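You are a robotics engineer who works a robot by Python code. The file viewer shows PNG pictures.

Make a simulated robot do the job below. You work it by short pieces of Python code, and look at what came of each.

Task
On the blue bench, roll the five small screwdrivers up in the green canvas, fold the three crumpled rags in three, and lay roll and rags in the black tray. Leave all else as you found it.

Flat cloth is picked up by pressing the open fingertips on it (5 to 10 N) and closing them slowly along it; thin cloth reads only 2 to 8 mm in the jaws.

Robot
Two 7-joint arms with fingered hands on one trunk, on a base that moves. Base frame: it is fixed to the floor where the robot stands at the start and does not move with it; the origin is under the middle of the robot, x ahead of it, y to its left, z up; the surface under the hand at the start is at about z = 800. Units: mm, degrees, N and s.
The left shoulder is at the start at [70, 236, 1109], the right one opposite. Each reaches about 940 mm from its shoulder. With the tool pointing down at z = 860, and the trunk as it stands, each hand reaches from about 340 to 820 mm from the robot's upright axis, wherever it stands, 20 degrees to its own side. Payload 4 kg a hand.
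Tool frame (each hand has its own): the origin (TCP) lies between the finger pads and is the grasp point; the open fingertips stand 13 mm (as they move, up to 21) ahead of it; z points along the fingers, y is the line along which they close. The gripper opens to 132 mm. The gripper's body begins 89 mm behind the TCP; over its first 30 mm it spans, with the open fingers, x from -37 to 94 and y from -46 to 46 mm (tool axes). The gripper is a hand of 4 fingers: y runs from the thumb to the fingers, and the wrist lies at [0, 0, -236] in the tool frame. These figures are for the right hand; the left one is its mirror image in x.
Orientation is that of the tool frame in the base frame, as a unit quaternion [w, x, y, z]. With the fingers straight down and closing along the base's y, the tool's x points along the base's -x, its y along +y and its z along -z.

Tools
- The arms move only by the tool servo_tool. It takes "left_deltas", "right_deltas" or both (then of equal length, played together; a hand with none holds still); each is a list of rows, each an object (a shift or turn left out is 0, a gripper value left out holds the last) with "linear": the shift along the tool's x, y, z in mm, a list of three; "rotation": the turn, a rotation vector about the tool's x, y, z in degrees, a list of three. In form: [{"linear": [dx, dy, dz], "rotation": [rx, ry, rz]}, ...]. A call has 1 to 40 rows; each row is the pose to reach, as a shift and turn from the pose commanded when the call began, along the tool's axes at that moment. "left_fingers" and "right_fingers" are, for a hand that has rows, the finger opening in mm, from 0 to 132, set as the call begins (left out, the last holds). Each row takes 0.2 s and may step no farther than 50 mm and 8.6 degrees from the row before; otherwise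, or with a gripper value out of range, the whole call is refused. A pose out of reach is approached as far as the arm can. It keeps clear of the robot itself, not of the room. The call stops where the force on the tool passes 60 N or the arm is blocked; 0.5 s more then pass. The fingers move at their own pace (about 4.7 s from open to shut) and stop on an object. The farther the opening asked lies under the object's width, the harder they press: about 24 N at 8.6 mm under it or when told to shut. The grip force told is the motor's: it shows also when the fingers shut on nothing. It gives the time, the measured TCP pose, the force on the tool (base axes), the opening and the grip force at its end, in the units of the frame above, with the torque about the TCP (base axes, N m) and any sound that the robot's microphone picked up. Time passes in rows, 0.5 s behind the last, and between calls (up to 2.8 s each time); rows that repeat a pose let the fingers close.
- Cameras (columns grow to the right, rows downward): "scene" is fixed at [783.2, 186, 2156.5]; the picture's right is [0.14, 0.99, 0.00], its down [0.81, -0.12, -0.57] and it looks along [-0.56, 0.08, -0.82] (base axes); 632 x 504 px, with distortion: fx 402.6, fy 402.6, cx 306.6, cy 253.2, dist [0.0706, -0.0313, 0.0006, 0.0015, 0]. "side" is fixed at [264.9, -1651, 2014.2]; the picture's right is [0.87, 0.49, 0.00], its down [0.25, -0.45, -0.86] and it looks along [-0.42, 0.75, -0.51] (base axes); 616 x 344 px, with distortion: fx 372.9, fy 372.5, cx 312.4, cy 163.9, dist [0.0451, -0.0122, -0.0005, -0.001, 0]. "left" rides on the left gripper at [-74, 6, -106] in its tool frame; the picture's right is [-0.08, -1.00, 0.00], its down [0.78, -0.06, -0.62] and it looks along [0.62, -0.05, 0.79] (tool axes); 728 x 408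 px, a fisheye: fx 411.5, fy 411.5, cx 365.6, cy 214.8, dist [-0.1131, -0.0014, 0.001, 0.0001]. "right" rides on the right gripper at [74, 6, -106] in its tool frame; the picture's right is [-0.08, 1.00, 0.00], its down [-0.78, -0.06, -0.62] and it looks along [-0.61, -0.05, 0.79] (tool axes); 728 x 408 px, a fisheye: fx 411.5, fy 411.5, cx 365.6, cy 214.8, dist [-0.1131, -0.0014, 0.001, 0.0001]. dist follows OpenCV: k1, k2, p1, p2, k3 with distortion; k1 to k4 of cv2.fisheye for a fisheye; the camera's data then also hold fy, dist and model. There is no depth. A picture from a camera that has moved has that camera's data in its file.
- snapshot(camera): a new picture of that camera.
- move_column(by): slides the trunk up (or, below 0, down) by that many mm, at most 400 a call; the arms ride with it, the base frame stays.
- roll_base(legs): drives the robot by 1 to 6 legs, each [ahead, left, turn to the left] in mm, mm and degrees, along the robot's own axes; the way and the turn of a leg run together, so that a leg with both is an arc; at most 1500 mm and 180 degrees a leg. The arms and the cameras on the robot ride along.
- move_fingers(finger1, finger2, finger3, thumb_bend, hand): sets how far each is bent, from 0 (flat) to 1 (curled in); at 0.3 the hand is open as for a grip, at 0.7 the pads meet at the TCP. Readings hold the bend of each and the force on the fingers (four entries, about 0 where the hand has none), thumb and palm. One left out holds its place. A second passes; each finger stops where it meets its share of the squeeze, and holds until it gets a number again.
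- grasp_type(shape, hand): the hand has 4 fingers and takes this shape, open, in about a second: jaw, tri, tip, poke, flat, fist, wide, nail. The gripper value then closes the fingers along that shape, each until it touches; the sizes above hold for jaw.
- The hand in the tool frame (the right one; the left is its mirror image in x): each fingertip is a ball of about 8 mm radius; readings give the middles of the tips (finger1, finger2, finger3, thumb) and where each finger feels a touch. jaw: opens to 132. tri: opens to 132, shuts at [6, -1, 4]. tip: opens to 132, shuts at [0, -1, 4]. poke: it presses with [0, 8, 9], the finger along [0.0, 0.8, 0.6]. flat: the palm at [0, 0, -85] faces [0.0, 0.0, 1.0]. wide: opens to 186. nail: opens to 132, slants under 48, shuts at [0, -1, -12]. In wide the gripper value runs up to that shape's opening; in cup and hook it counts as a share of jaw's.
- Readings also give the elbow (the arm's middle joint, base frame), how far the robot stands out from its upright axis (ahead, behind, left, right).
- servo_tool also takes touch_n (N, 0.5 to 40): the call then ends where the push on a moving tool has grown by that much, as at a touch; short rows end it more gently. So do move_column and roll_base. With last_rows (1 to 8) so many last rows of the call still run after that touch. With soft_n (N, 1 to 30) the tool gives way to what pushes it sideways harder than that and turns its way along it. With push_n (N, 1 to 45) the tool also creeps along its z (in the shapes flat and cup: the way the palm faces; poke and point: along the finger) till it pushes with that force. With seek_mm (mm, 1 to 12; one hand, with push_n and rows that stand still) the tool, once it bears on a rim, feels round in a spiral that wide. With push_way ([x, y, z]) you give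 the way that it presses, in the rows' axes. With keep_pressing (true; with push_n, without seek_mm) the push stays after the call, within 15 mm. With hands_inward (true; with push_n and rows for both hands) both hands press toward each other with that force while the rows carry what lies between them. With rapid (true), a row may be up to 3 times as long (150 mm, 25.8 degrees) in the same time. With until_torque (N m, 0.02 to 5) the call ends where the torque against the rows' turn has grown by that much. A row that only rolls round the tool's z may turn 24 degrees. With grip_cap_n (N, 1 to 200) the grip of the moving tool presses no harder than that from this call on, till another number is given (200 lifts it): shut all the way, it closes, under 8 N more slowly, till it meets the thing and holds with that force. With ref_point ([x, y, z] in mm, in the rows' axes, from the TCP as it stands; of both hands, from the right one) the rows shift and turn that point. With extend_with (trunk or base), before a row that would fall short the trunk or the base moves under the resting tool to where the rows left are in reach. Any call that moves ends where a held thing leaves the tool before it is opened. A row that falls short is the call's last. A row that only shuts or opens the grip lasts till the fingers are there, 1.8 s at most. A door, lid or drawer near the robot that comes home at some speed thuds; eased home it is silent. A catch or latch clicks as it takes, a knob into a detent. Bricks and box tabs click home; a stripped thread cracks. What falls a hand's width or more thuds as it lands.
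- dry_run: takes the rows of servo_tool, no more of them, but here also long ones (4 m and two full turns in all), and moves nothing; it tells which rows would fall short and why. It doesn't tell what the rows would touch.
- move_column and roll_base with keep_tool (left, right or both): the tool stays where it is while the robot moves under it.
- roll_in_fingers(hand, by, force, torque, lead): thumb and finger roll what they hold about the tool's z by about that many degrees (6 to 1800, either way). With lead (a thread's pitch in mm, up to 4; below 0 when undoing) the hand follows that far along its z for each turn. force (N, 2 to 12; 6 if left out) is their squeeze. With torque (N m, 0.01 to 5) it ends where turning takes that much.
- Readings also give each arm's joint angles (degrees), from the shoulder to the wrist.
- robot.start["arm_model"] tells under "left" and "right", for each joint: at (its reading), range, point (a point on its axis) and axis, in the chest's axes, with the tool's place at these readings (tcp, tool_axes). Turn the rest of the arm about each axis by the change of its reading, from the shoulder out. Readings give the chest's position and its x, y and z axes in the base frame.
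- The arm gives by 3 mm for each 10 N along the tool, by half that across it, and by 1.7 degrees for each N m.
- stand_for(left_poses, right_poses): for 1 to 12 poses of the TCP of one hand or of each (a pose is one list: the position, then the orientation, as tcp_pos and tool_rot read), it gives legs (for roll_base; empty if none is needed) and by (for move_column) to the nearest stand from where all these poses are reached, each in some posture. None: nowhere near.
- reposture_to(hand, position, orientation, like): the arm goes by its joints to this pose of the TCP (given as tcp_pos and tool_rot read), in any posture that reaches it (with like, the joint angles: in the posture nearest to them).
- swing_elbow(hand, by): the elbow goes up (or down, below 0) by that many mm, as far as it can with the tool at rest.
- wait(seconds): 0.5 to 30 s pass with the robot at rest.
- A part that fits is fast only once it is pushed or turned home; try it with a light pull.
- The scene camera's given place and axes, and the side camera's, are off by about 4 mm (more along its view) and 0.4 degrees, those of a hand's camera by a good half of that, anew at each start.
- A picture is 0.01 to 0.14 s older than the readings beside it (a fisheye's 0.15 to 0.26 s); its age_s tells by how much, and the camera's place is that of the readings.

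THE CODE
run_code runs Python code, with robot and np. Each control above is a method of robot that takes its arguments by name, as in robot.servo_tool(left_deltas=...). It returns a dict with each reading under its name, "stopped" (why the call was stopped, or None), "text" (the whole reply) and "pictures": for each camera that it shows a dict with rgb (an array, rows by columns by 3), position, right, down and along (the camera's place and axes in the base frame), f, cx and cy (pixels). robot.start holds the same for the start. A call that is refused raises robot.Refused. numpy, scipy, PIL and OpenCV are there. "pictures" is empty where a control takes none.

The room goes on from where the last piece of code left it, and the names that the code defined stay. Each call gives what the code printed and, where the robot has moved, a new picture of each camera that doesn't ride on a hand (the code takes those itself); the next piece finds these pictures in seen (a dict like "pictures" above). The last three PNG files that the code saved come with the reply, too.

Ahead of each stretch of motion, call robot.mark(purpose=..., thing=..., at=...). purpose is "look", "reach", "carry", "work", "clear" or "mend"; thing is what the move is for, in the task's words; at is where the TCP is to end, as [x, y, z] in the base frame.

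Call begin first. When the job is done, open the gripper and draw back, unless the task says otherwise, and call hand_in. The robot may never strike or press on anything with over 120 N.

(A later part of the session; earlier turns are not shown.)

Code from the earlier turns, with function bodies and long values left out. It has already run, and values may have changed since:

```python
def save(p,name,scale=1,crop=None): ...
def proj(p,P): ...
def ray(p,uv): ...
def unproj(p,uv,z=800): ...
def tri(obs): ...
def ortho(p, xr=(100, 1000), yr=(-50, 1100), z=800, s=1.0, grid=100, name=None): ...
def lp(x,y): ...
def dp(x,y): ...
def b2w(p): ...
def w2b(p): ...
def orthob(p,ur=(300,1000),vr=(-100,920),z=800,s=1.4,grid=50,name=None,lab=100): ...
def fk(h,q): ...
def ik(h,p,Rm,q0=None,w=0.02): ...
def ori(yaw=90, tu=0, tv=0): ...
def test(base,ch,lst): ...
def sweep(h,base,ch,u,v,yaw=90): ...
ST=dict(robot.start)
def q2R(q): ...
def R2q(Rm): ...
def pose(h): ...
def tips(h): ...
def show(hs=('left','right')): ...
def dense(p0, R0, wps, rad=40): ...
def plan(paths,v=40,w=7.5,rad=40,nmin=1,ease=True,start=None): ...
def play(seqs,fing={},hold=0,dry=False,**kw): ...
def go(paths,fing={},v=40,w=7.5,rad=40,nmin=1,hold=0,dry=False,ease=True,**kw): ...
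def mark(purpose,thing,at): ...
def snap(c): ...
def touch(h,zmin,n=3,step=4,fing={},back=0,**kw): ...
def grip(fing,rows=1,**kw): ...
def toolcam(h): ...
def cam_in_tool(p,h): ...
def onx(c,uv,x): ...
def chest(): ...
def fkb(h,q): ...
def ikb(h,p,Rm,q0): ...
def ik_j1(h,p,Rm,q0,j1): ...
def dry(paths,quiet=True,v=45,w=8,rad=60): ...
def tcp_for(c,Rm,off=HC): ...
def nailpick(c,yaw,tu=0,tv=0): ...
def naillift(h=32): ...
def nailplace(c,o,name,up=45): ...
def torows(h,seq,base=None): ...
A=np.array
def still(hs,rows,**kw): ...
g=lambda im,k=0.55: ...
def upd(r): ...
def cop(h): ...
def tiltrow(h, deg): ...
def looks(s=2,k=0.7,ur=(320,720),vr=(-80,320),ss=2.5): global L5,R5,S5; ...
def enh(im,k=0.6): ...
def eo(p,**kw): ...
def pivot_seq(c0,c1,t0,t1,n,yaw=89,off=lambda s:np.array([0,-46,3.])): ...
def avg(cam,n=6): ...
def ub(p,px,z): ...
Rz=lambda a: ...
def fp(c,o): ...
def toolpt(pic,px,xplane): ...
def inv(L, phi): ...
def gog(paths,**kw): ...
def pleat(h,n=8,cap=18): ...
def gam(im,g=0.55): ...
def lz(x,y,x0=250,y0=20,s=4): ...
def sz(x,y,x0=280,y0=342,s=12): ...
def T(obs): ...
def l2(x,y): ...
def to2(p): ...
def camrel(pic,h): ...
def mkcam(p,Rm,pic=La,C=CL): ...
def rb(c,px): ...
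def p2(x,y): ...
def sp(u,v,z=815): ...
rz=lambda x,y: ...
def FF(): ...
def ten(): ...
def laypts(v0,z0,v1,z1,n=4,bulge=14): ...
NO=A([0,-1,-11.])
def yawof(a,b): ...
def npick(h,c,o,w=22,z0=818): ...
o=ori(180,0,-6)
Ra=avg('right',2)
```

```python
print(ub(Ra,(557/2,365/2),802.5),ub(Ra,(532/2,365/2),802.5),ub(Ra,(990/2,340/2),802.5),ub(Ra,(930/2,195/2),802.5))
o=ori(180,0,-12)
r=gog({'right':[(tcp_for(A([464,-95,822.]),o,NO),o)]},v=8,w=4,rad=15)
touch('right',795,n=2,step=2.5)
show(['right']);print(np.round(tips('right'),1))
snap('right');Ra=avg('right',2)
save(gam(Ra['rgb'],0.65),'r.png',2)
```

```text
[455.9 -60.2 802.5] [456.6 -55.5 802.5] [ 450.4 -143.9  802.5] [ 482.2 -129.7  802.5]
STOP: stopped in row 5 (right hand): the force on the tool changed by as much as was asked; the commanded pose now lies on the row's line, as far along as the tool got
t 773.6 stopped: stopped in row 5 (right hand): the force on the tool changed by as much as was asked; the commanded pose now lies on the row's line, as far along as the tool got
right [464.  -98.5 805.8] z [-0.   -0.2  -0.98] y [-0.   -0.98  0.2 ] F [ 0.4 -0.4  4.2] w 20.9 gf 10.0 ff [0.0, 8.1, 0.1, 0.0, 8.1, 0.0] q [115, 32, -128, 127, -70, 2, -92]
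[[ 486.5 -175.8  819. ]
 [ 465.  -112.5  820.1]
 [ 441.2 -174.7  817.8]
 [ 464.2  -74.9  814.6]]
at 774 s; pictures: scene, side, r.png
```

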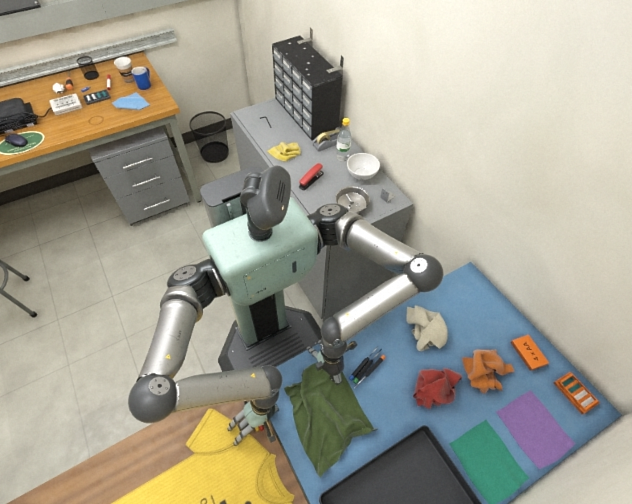

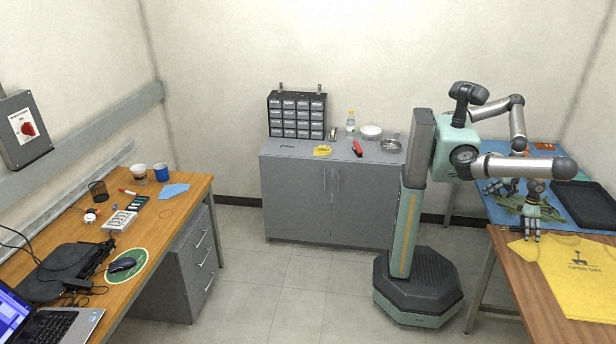

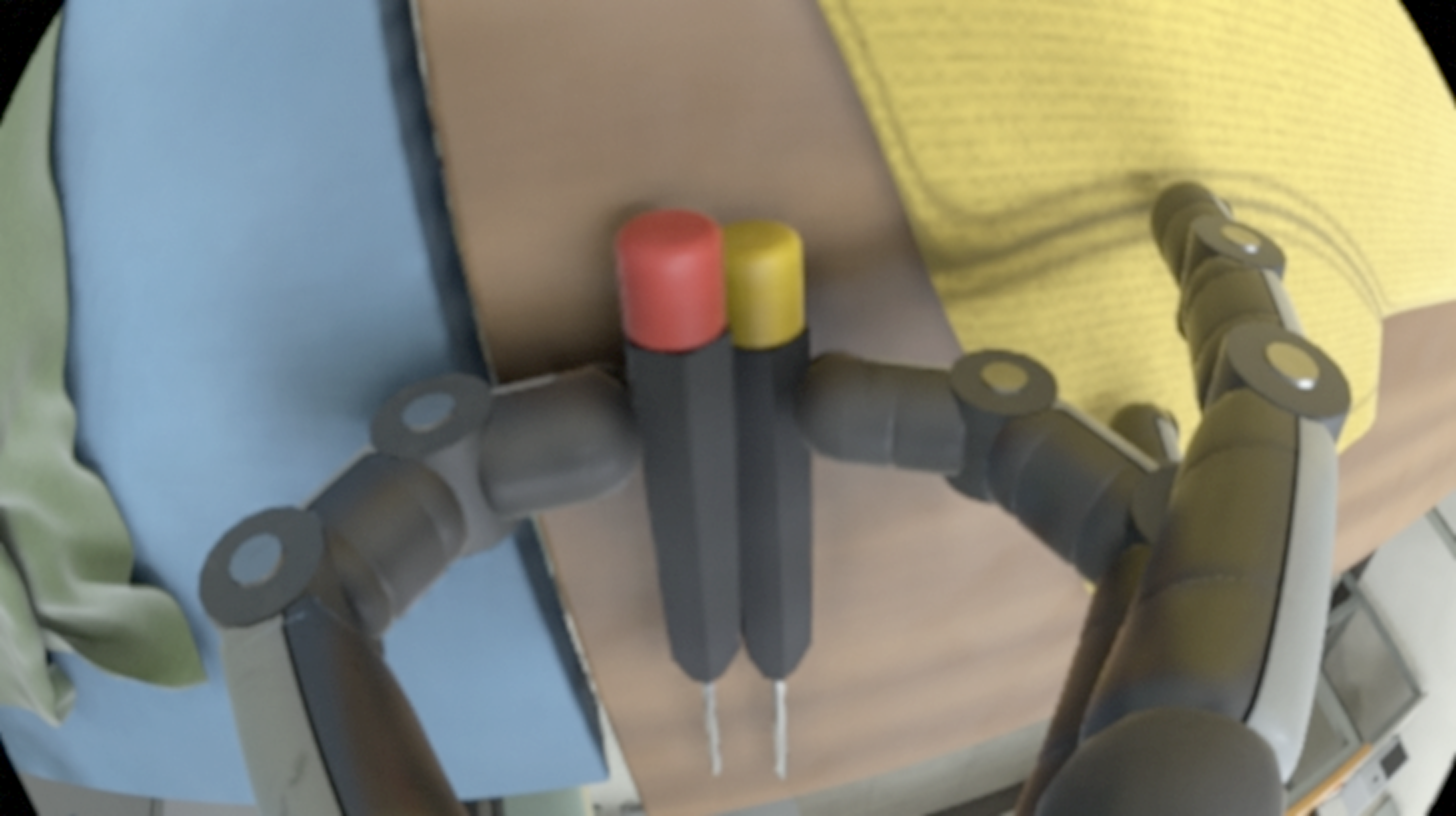

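```python
Rp0=Ra
mark('clear','yellow and red screwdrivers',(440,-50,880))
grip({'right':38},rows=2)
p,Rm=pose('right')
gog({'right':[(p+[0,0,25],Rm),((452,-75,872),ori(150,0,-4)),((436,-30,885),ori(110,0,0))]},v=25,w=8,rad=20)
show()
snap('left');La=avg('left',2);Ra=avg('right',2);Sa=avg('scene',4)
save(np.vstack([gam(La['rgb'],0.65),gam(Ra['rgb'],0.65)]),'lr.png',2)
save(gam(eo(Sa,ur=(300,800),vr=(-250,450),z=803,s=2,grid=20),0.8),'a.png')
```

```text
t 779.2 stopped: None
left [445.9 181.8 814.5] z [ 0. -0. -1.] y [-1.   -0.01 -0.  ] F [-1.6 -0.9 12.3] w 19.8 gf 0.0 ff [0.1, 0.0, 0.0, 0.0, 0.0, 0.1] q [110, 17, -116, 123, -63, 5, 14]
right [435.5 -30.  882.4] z [ 0.   -0.01 -1.  ] y [-0.94 -0.34  0.  ] F [-0.2 -0.2  0.6] w 38.4 gf 0.1 ff [0.0, 0.0, 0.0, 0.1, 0.1, 0.0] q [120, 38, -115, 136, -70, 13, -15]
at 779 s; pictures: scene, side, lr.png, a.png
```

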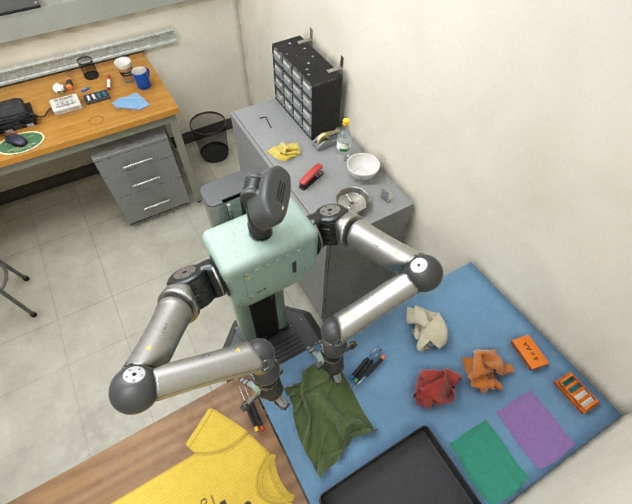

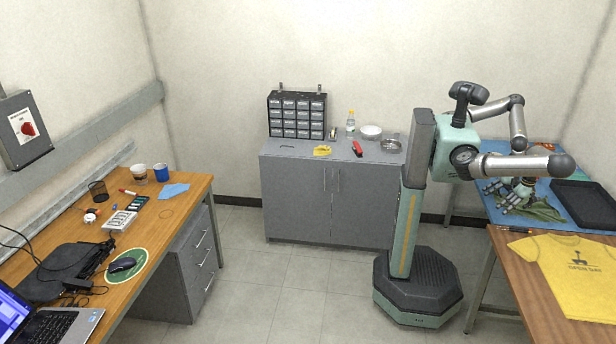

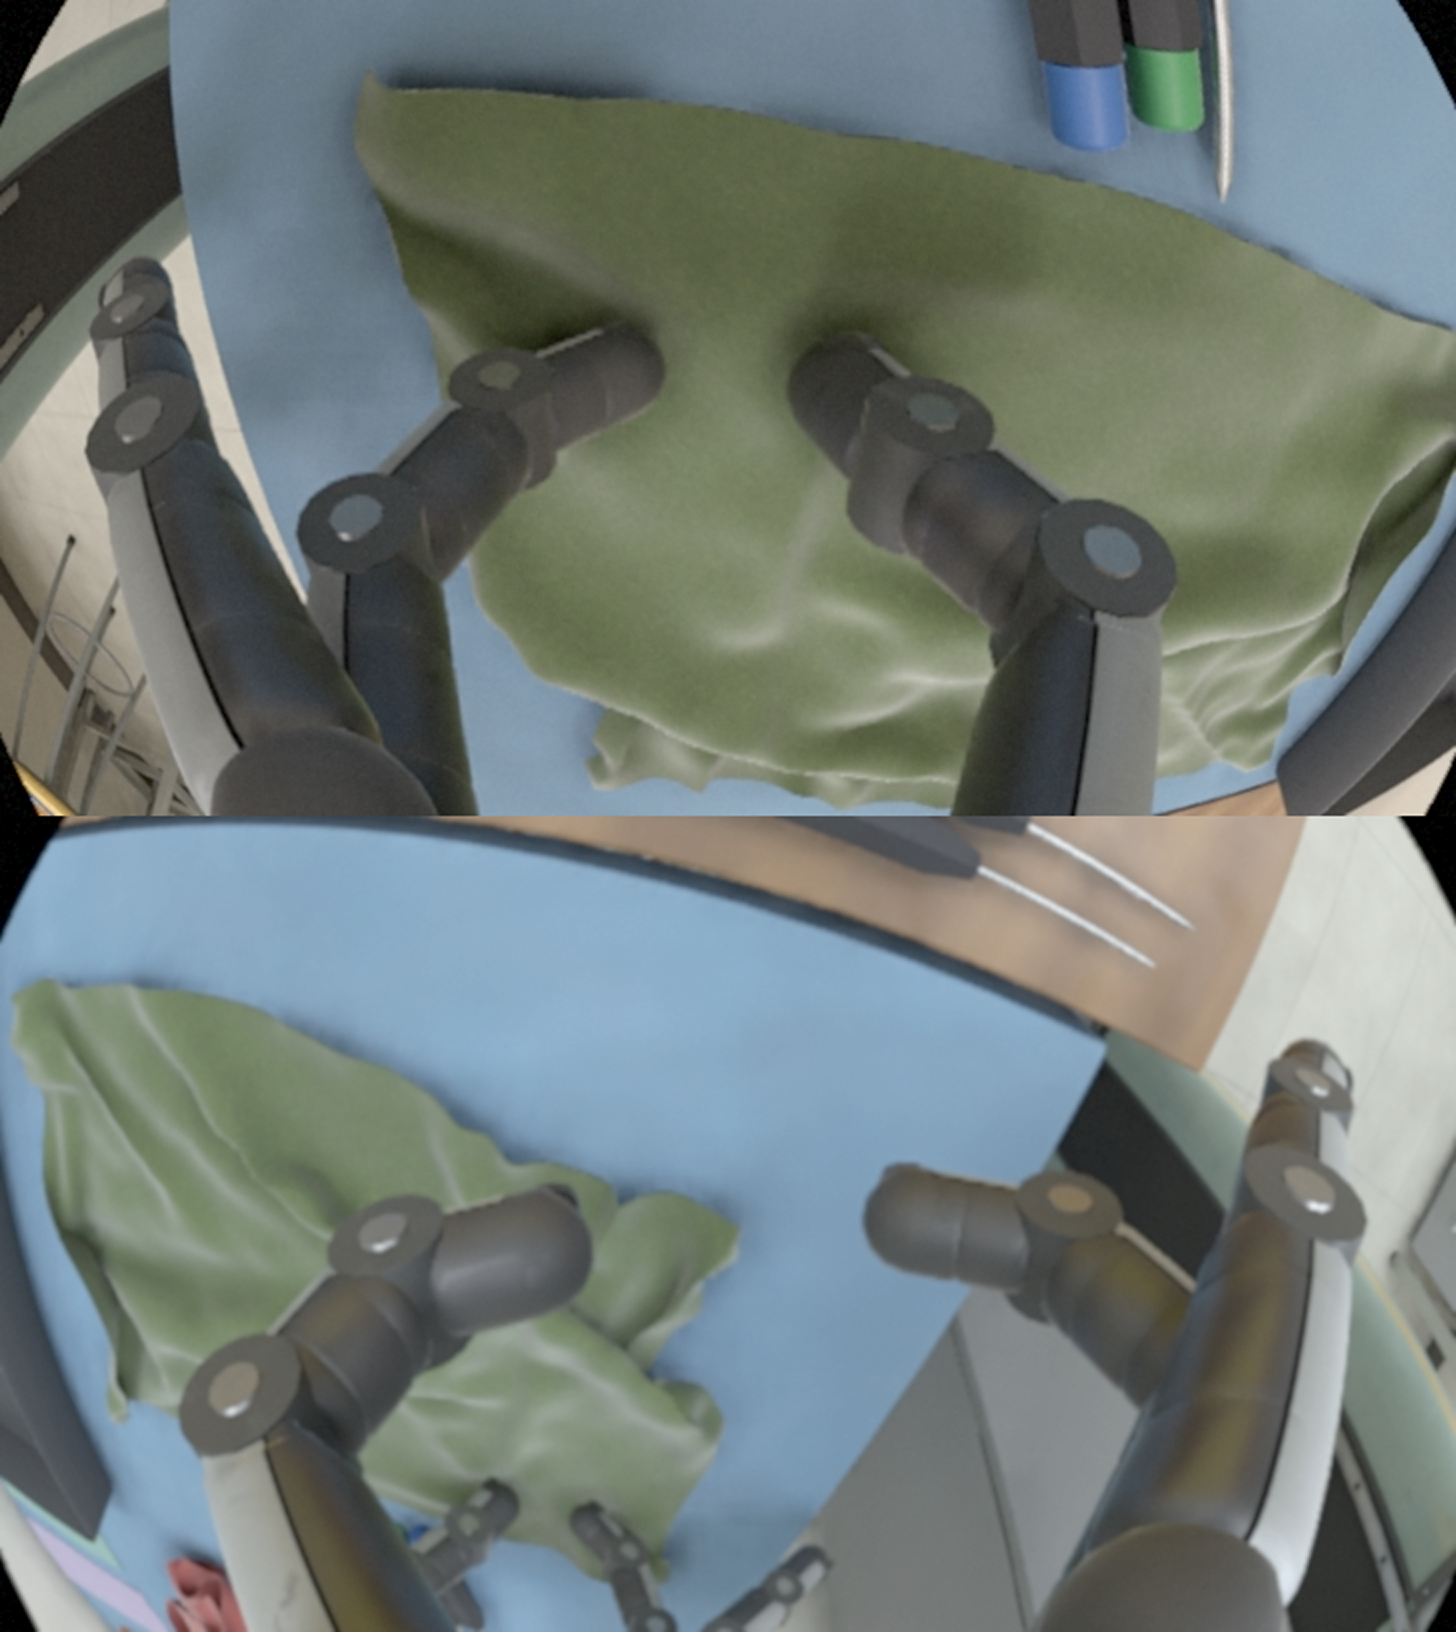

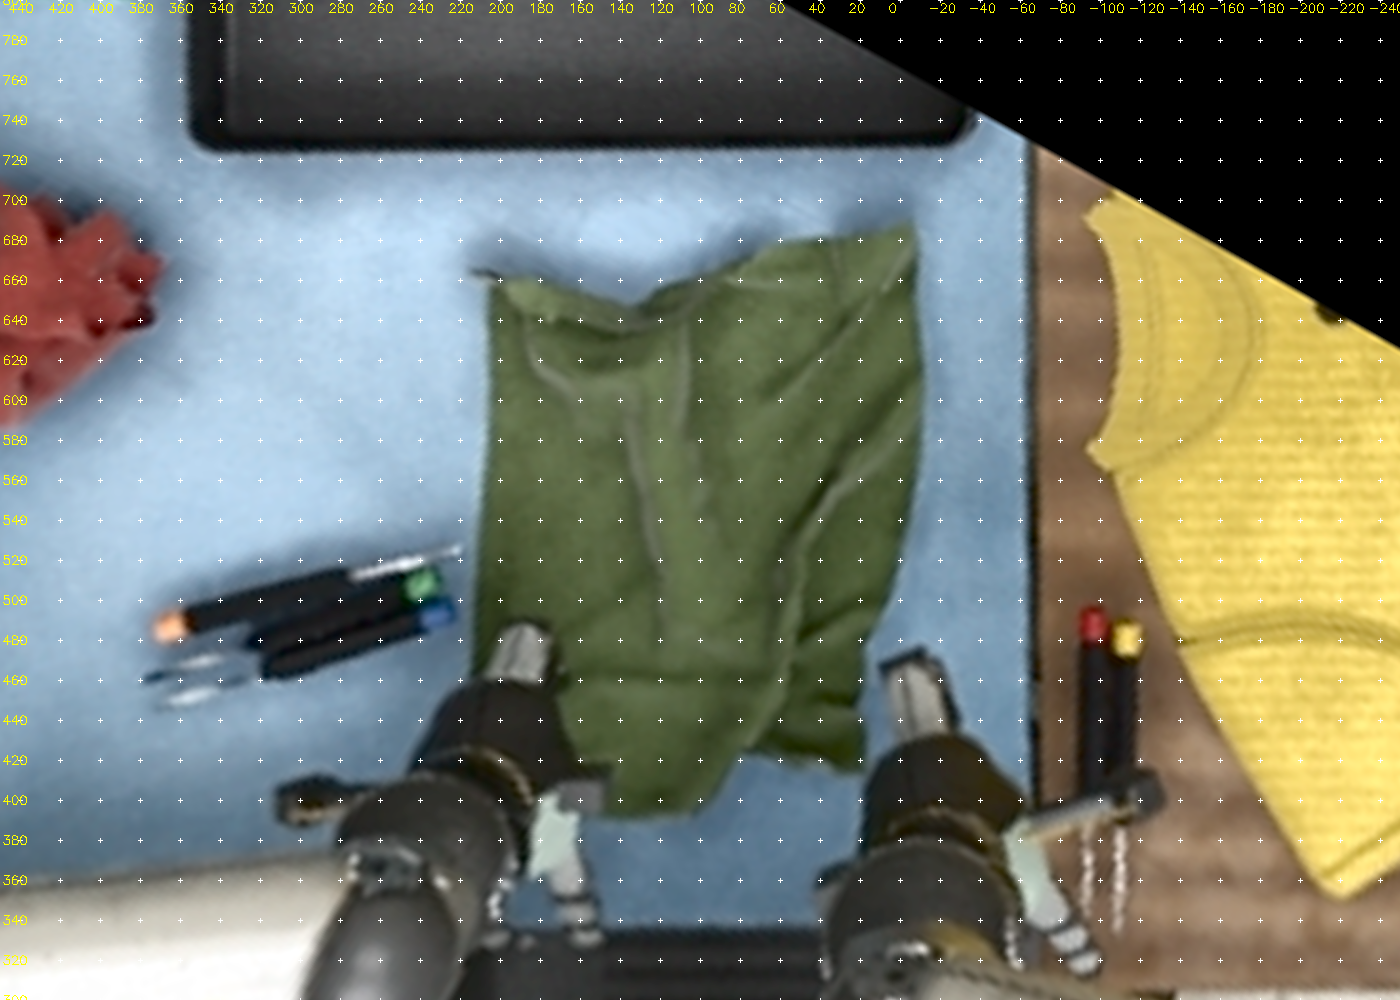

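```python
print('D',T([(Rp0,p2(203,678)),(Ra,p2(738,1235-816))]))
print('C',T([(La,p2(370,72)),(Ra,p2(665,1578-816))]))
for z in (802,808,815): print(z,ub(La,p2(370,72),z),ub(La,p2(356,140),z),ub(La,p2(600,98),z),ub(La,p2(410,295),z))
save(np.hstack([gam(eo(Ra,ur=(370,520),vr=(-30,130),z=808,s=4,grid=10),0.7),gam(eo(La,ur=(370,520),vr=(100,260),z=806,s=4,grid=10),0.7)]),'c.png')
```

```text
D (array([417.7,  29. , 809.8]), ([array([ 1. , -0.3]), array([-0.6,  1. ])],))
C (array([390.9, 230.8, 806.2]), ([array([12.7, -1.7]), array([3.8, 2.2])],))
802 [384.5 229.8 802. ] [381.2 217.9 802. ] [422.4 223.6 802. ] [388.8 188.2 802. ]
808 [387.3 231.1 808. ] [384.1 219.8 808. ] [423.3 225.3 808. ] [391.3 191.6 808. ]
815 [390.5 232.6 815. ] [387.6 222.  815. ] [424.3 227.2 815. ] [394.3 195.6 815. ]
at 779 s; pictures: c.png
```

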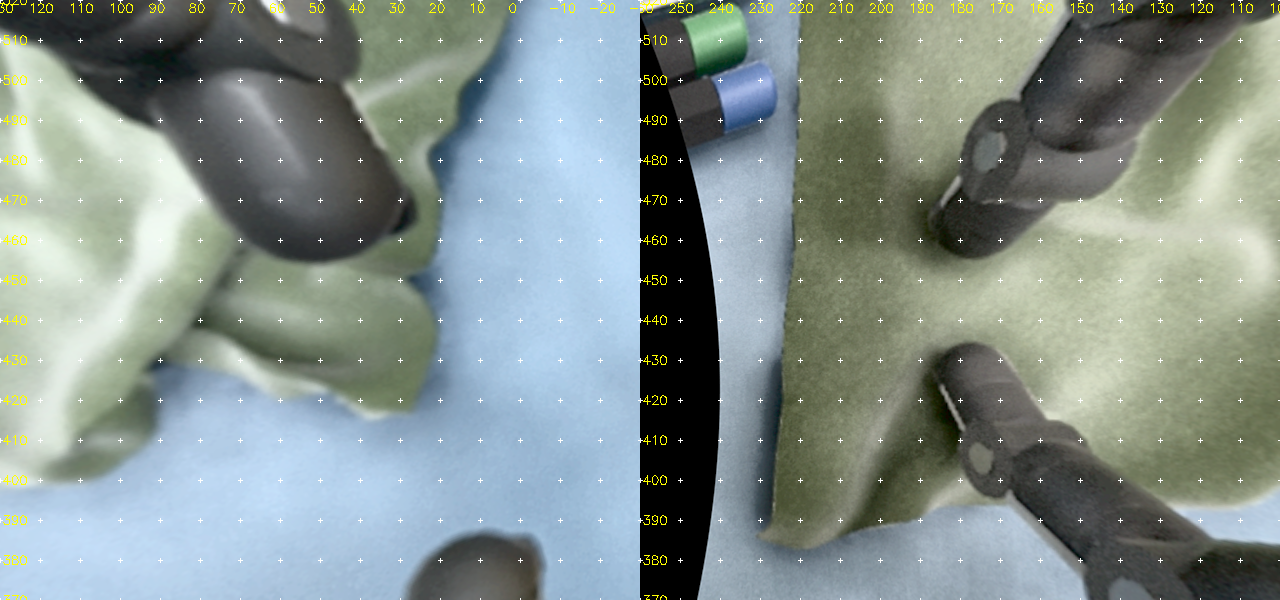

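```python
mark('reach','green canvas: its two near corners',(432,38,816))
upd(robot.grasp_type(shape='tip',hand='right'))
o=ori(90,0,0)
gog({'left':[((446,182,836),o),((420,205,850),o),((403,214,846),o)],'right':[((434,0,872),ori(100,0,0)),((432,28,858),o),((432,38,846),o)]},fing={'left':34,'right':38},v=10,w=5,rad=12,hold=2)
grip({'left':34,'right':38},rows=1)
show()
snap('left');La=avg('left',2);Ra=avg('right',2)
save(np.vstack([gam(La['rgb'],0.65),gam(Ra['rgb'],0.65)]),'lr.png',2)
save(np.hstack([gam(eo(La,ur=(350,500),vr=(120,280),z=806,s=4,grid=10),0.7),gam(eo(Ra,ur=(370,520),vr=(-30,130),z=808,s=4,grid=10),0.7)]),'c.png')
```

```text
t 783.2 stopped: None
left [402.7 215.6 841.6] z [-0.01 -0.   -1.  ] y [-1.    0.    0.01] F [0.5 0.9 1.5] w 33.8 gf 0.0 ff [0.0, 0.0, 0.1, 0.1, 0.0, 0.0] q [114, 22, -113, 135, -65, 6, 19]
right [432.2  38.7 845.7] z [-0. -0. -1.] y [-1. -0.  0.] F [-0.4 -0.1  1. ] w 39.1 gf 0.0 ff [0.0, 0.1, 0.0, 0.0, 0.0, 0.1] q [113, 25, -113, 131, -67, 8, 13]
at 783 s; pictures: scene, side, lr.png, c.png
```

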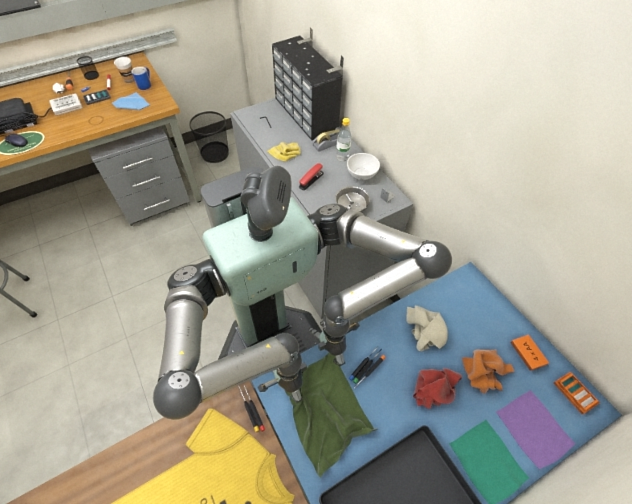

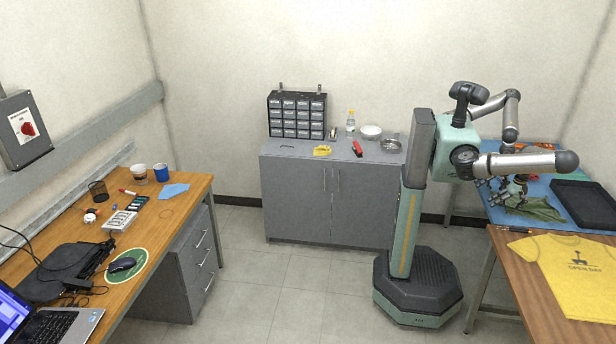

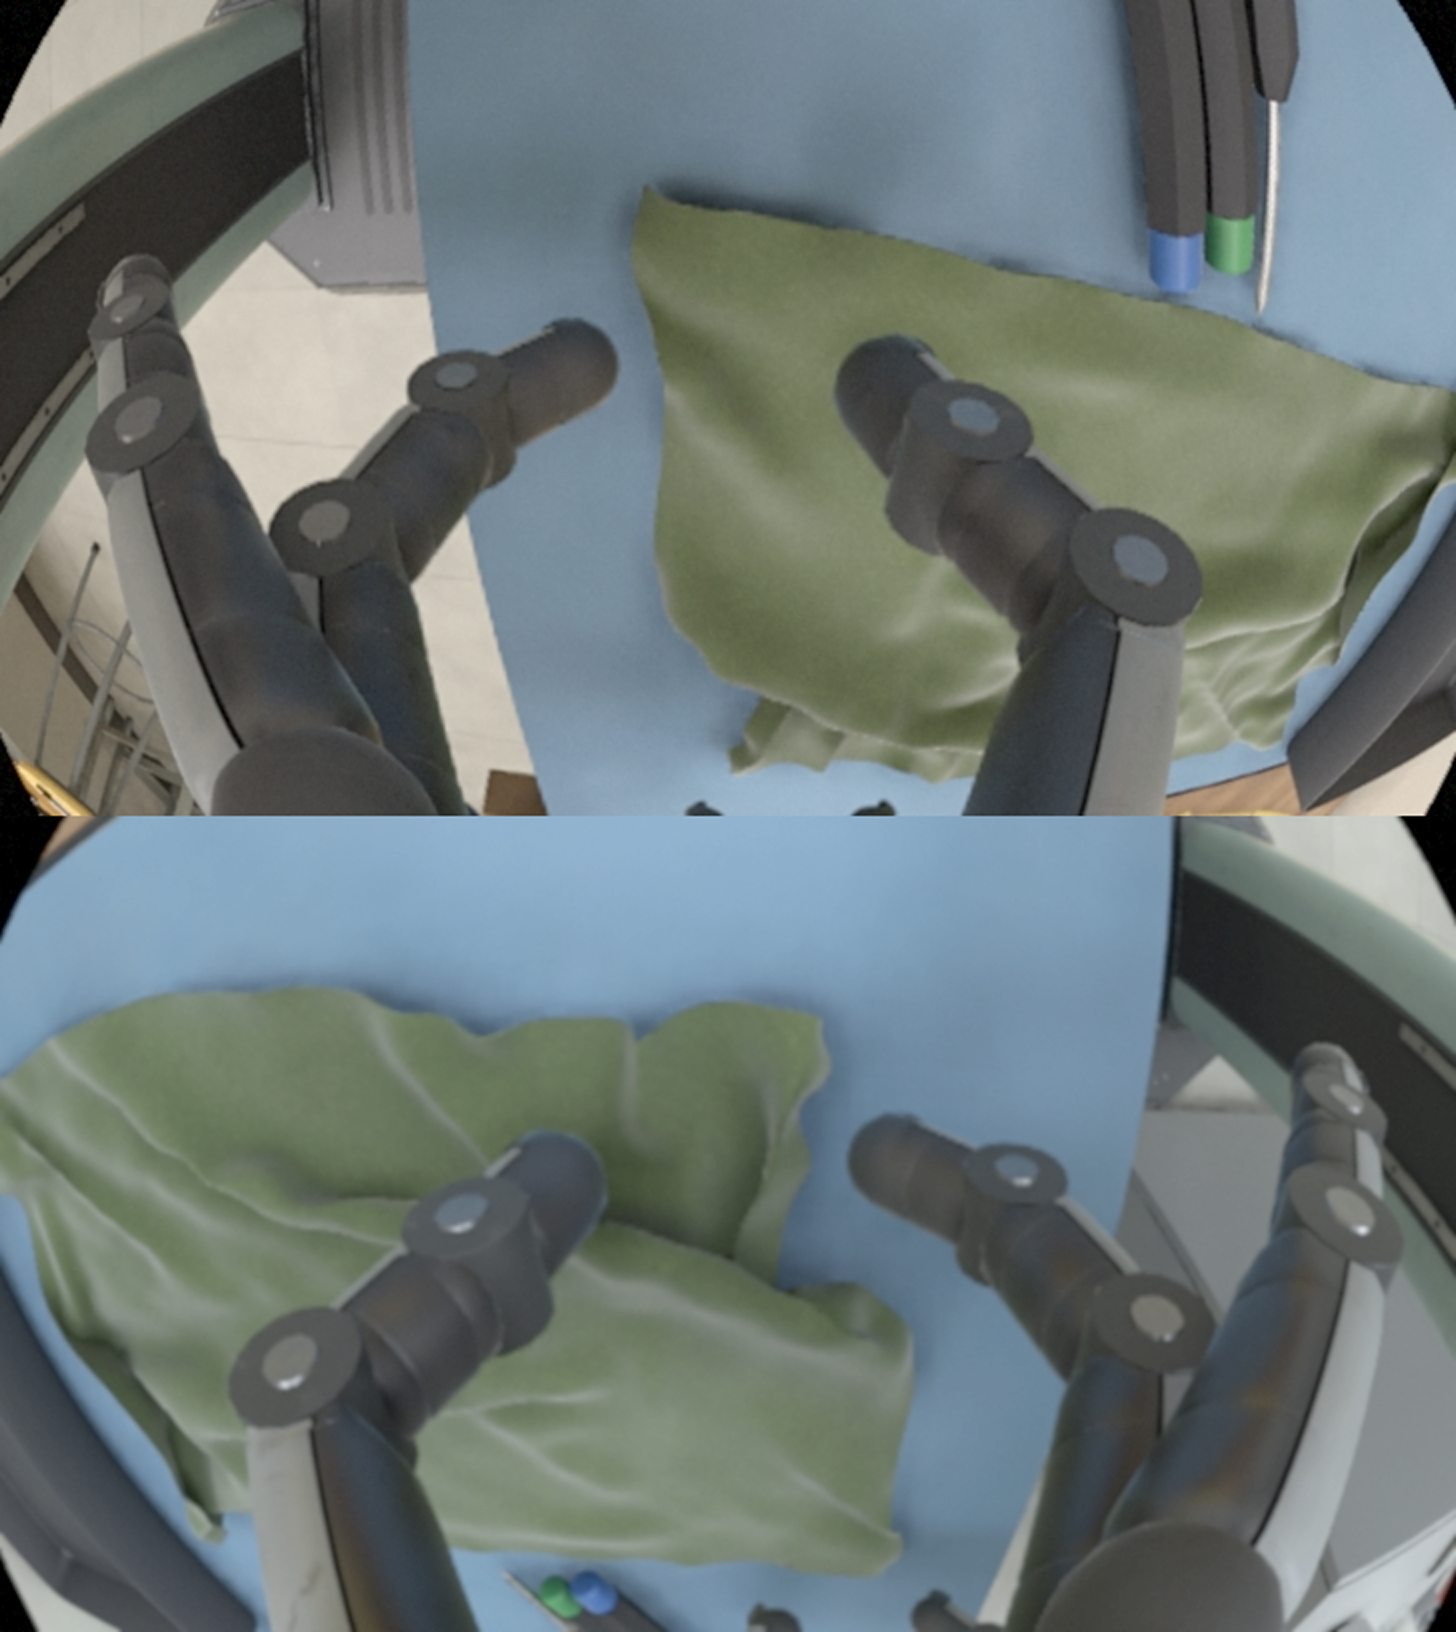

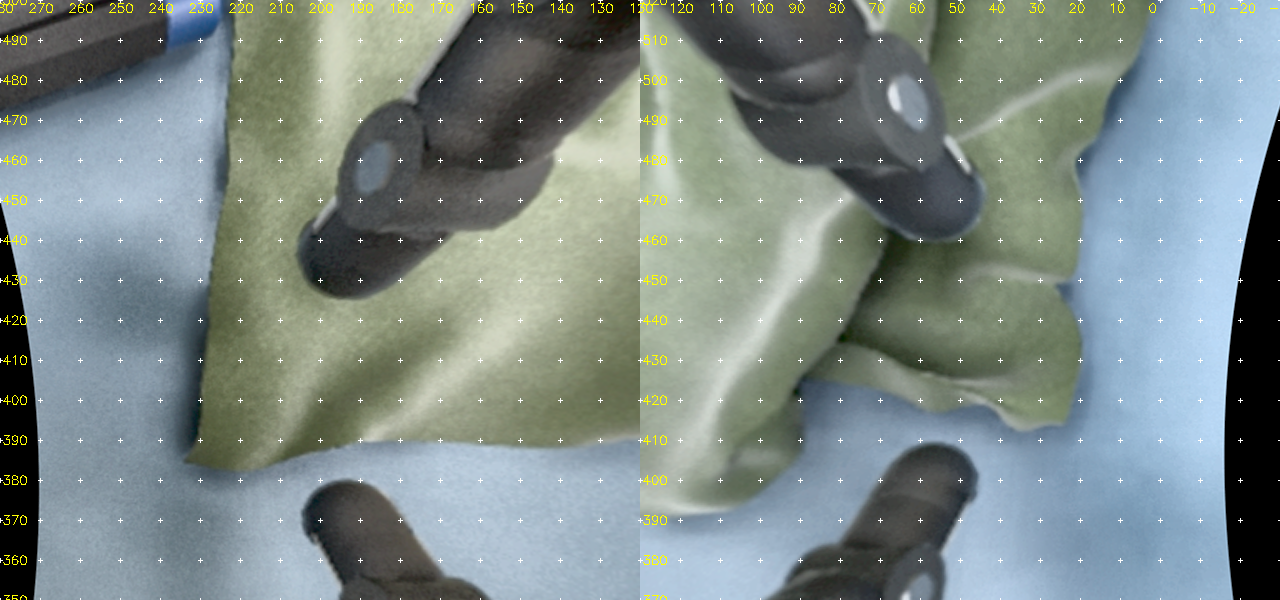

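```python
gog({'left':[((398.5,218,830),o),((398.5,218,818),o)],'right':[((429,34,832),o),((429,34,820),o)]},v=10,w=5,rad=5)
still(['left','right'],4,push_n=5)
show()
grip({'left':0,'right':0},rows=3,push_n=4,grip_cap_n=24)
show()
snap('left');La=avg('left',2);Ra=avg('right',2)
save(np.vstack([gam(La['rgb'],0.65),gam(Ra['rgb'],0.65)]),'lr.png',2)
```

```text
t 785.8 stopped: None
left [398.7 217.2 815.3] z [ 0.  0. -1.] y [-1.   -0.01 -0.  ] F [0.4 0.4 1.5] w 33.8 gf 0.1 ff [0.0, 0.0, 0.0, 0.1, 0.0, 0.0] q [110, 21, -116, 135, -65, 1, 20]
right [429.   34.5 817.6] z [-0.  0. -1.] y [-1.  0.  0.] F [-0.1  0.3  1. ] w 39.1 gf 0.1 ff [0.0, 0.0, 0.0, 0.1, 0.0, 0.0] q [110, 25, -115, 130, -66, 3, 13]
t 788.9 stopped: None
left [398.8 217.6 815.5] z [ 0.  0. -1.] y [-1.   -0.01 -0.  ] F [1.4 0.1 4.1] w 0.0 gf 23.8 ff [0.0, 0.1, 0.0, 0.0, 0.0, 0.0] q [110, 21, -116, 135, -65, 1, 20]
right [429.9  34.3 816.8] z [ 0.  0. -1.] y [-1.  0. -0.] F [1.1 0.  3.4] w 4.2 gf 23.7 ff [0.1, 0.0, 0.0, 0.1, 0.0, 0.1] q [109, 25, -115, 130, -66, 2, 12]
at 789 s; pictures: scene, side, lr.png
```

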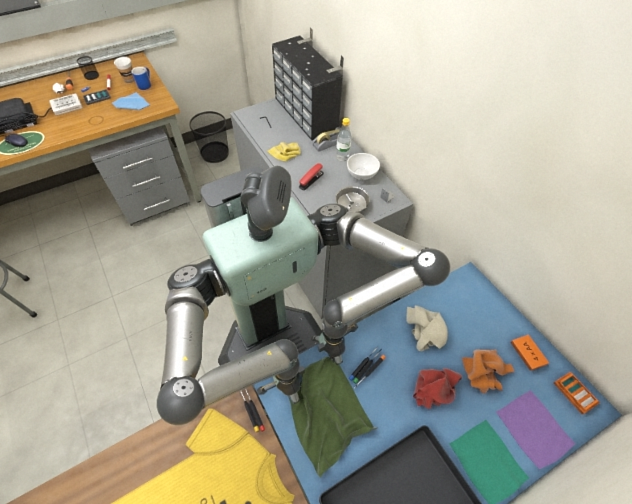

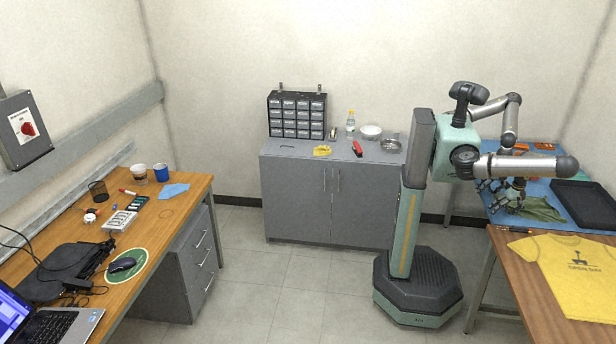

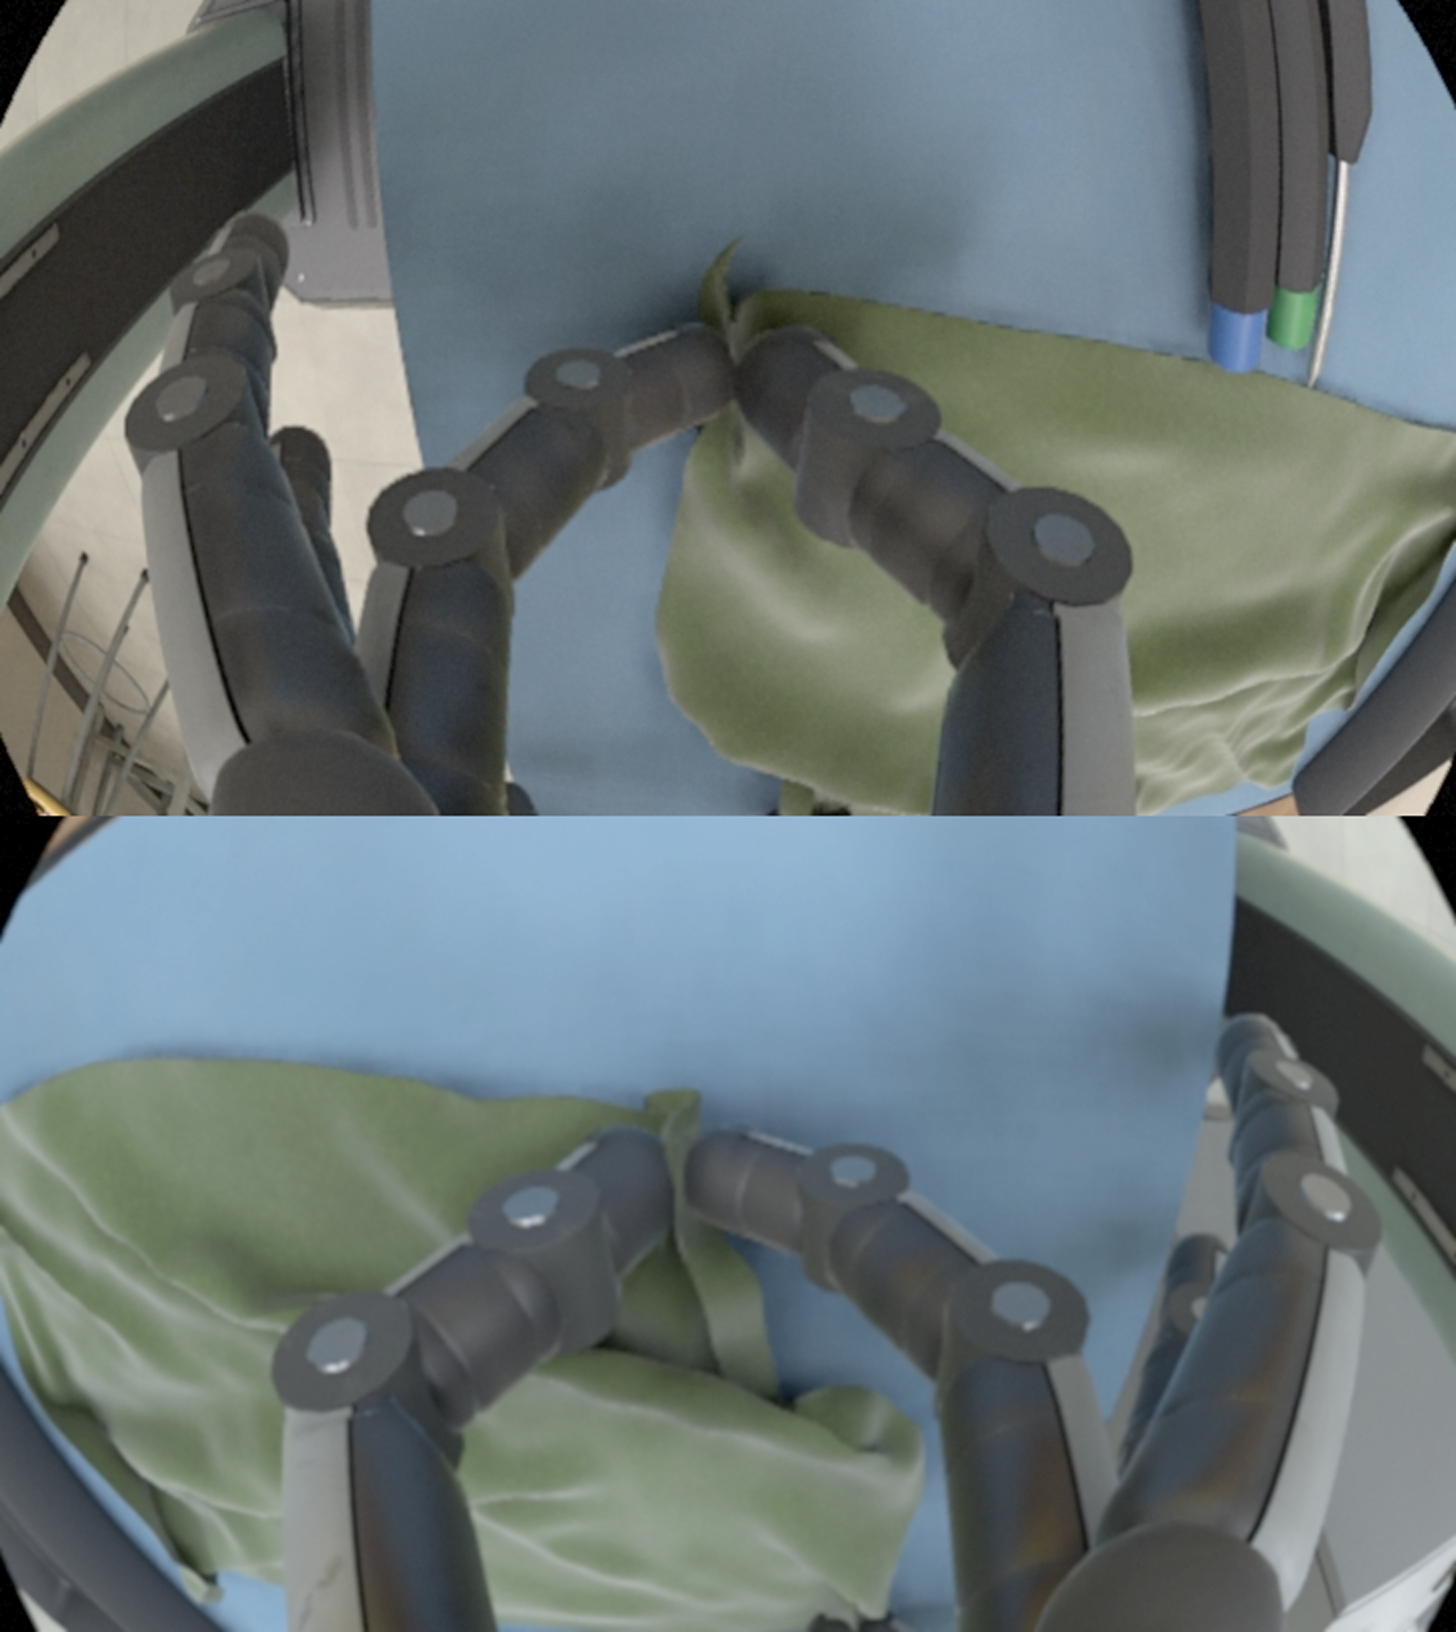

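```python
mark('mend','green canvas: lift by two corners to spread it flat',(680,200,1150))
def both(pts,vl,vr,tus):
    return {'left':[((u,a,z),ori(90,t,0)) for (u,z),a,t in zip(pts,vl,tus)],'right':[((u,b,z+1.5),ori(90,t,0)) for (u,z),b,t in zip(pts,vr,tus)]}
P=both([(412,845),(470,905),(560,1000),(650,1100),(672,1160)],[210,200,198,198,198],[20,-15,-28,-30,-30],[0,0,4,10,12])
print(dry(P))
gog(P,v=26,w=5,rad=30,hold=3)
show();print(ten())
snap('left');La=avg('left',2);Ra=avg('right',2);Sa=avg('scene',3);Da=avg('side',3)
save(np.vstack([gam(La['rgb'],0.65),gam(Ra['rgb'],0.65)]),'lr.png',2)
save(gam(Sa['rgb'][280:504,200:480],0.8),'s.png',4)
save(gam(Da['rgb'][100:280,440:616],0.8),'d.png',5)
```

```text
(11, 'every row is in reach')
t 794.6 stopped: None
left [ 672.6  198.  1159. ] z [ 0.21 -0.   -0.98] y [-0.98  0.01 -0.21] F [0.5 0.5 1.1] w 0.0 gf 23.7 ff [0.1, 0.1, 0.0, 0.0, 0.0, 0.0] q [143, 4, -127, 70, -74, 49, -30]
right [ 671.7  -30.7 1160.7] z [ 0.21 -0.   -0.98] y [-0.98 -0.   -0.21] F [-0.1 -0.1  0.6] w 4.2 gf 23.7 ff [0.0, 0.0, 0.0, 0.0, 0.0, 0.1] q [145, 15, -130, 77, -76, 46, -37]
(array([0.3, 0.5, 1. ]), array([-0. , -0.2,  0.8]))
at 795 s; pictures: scene, side, lr.png, s.png, d.png
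```

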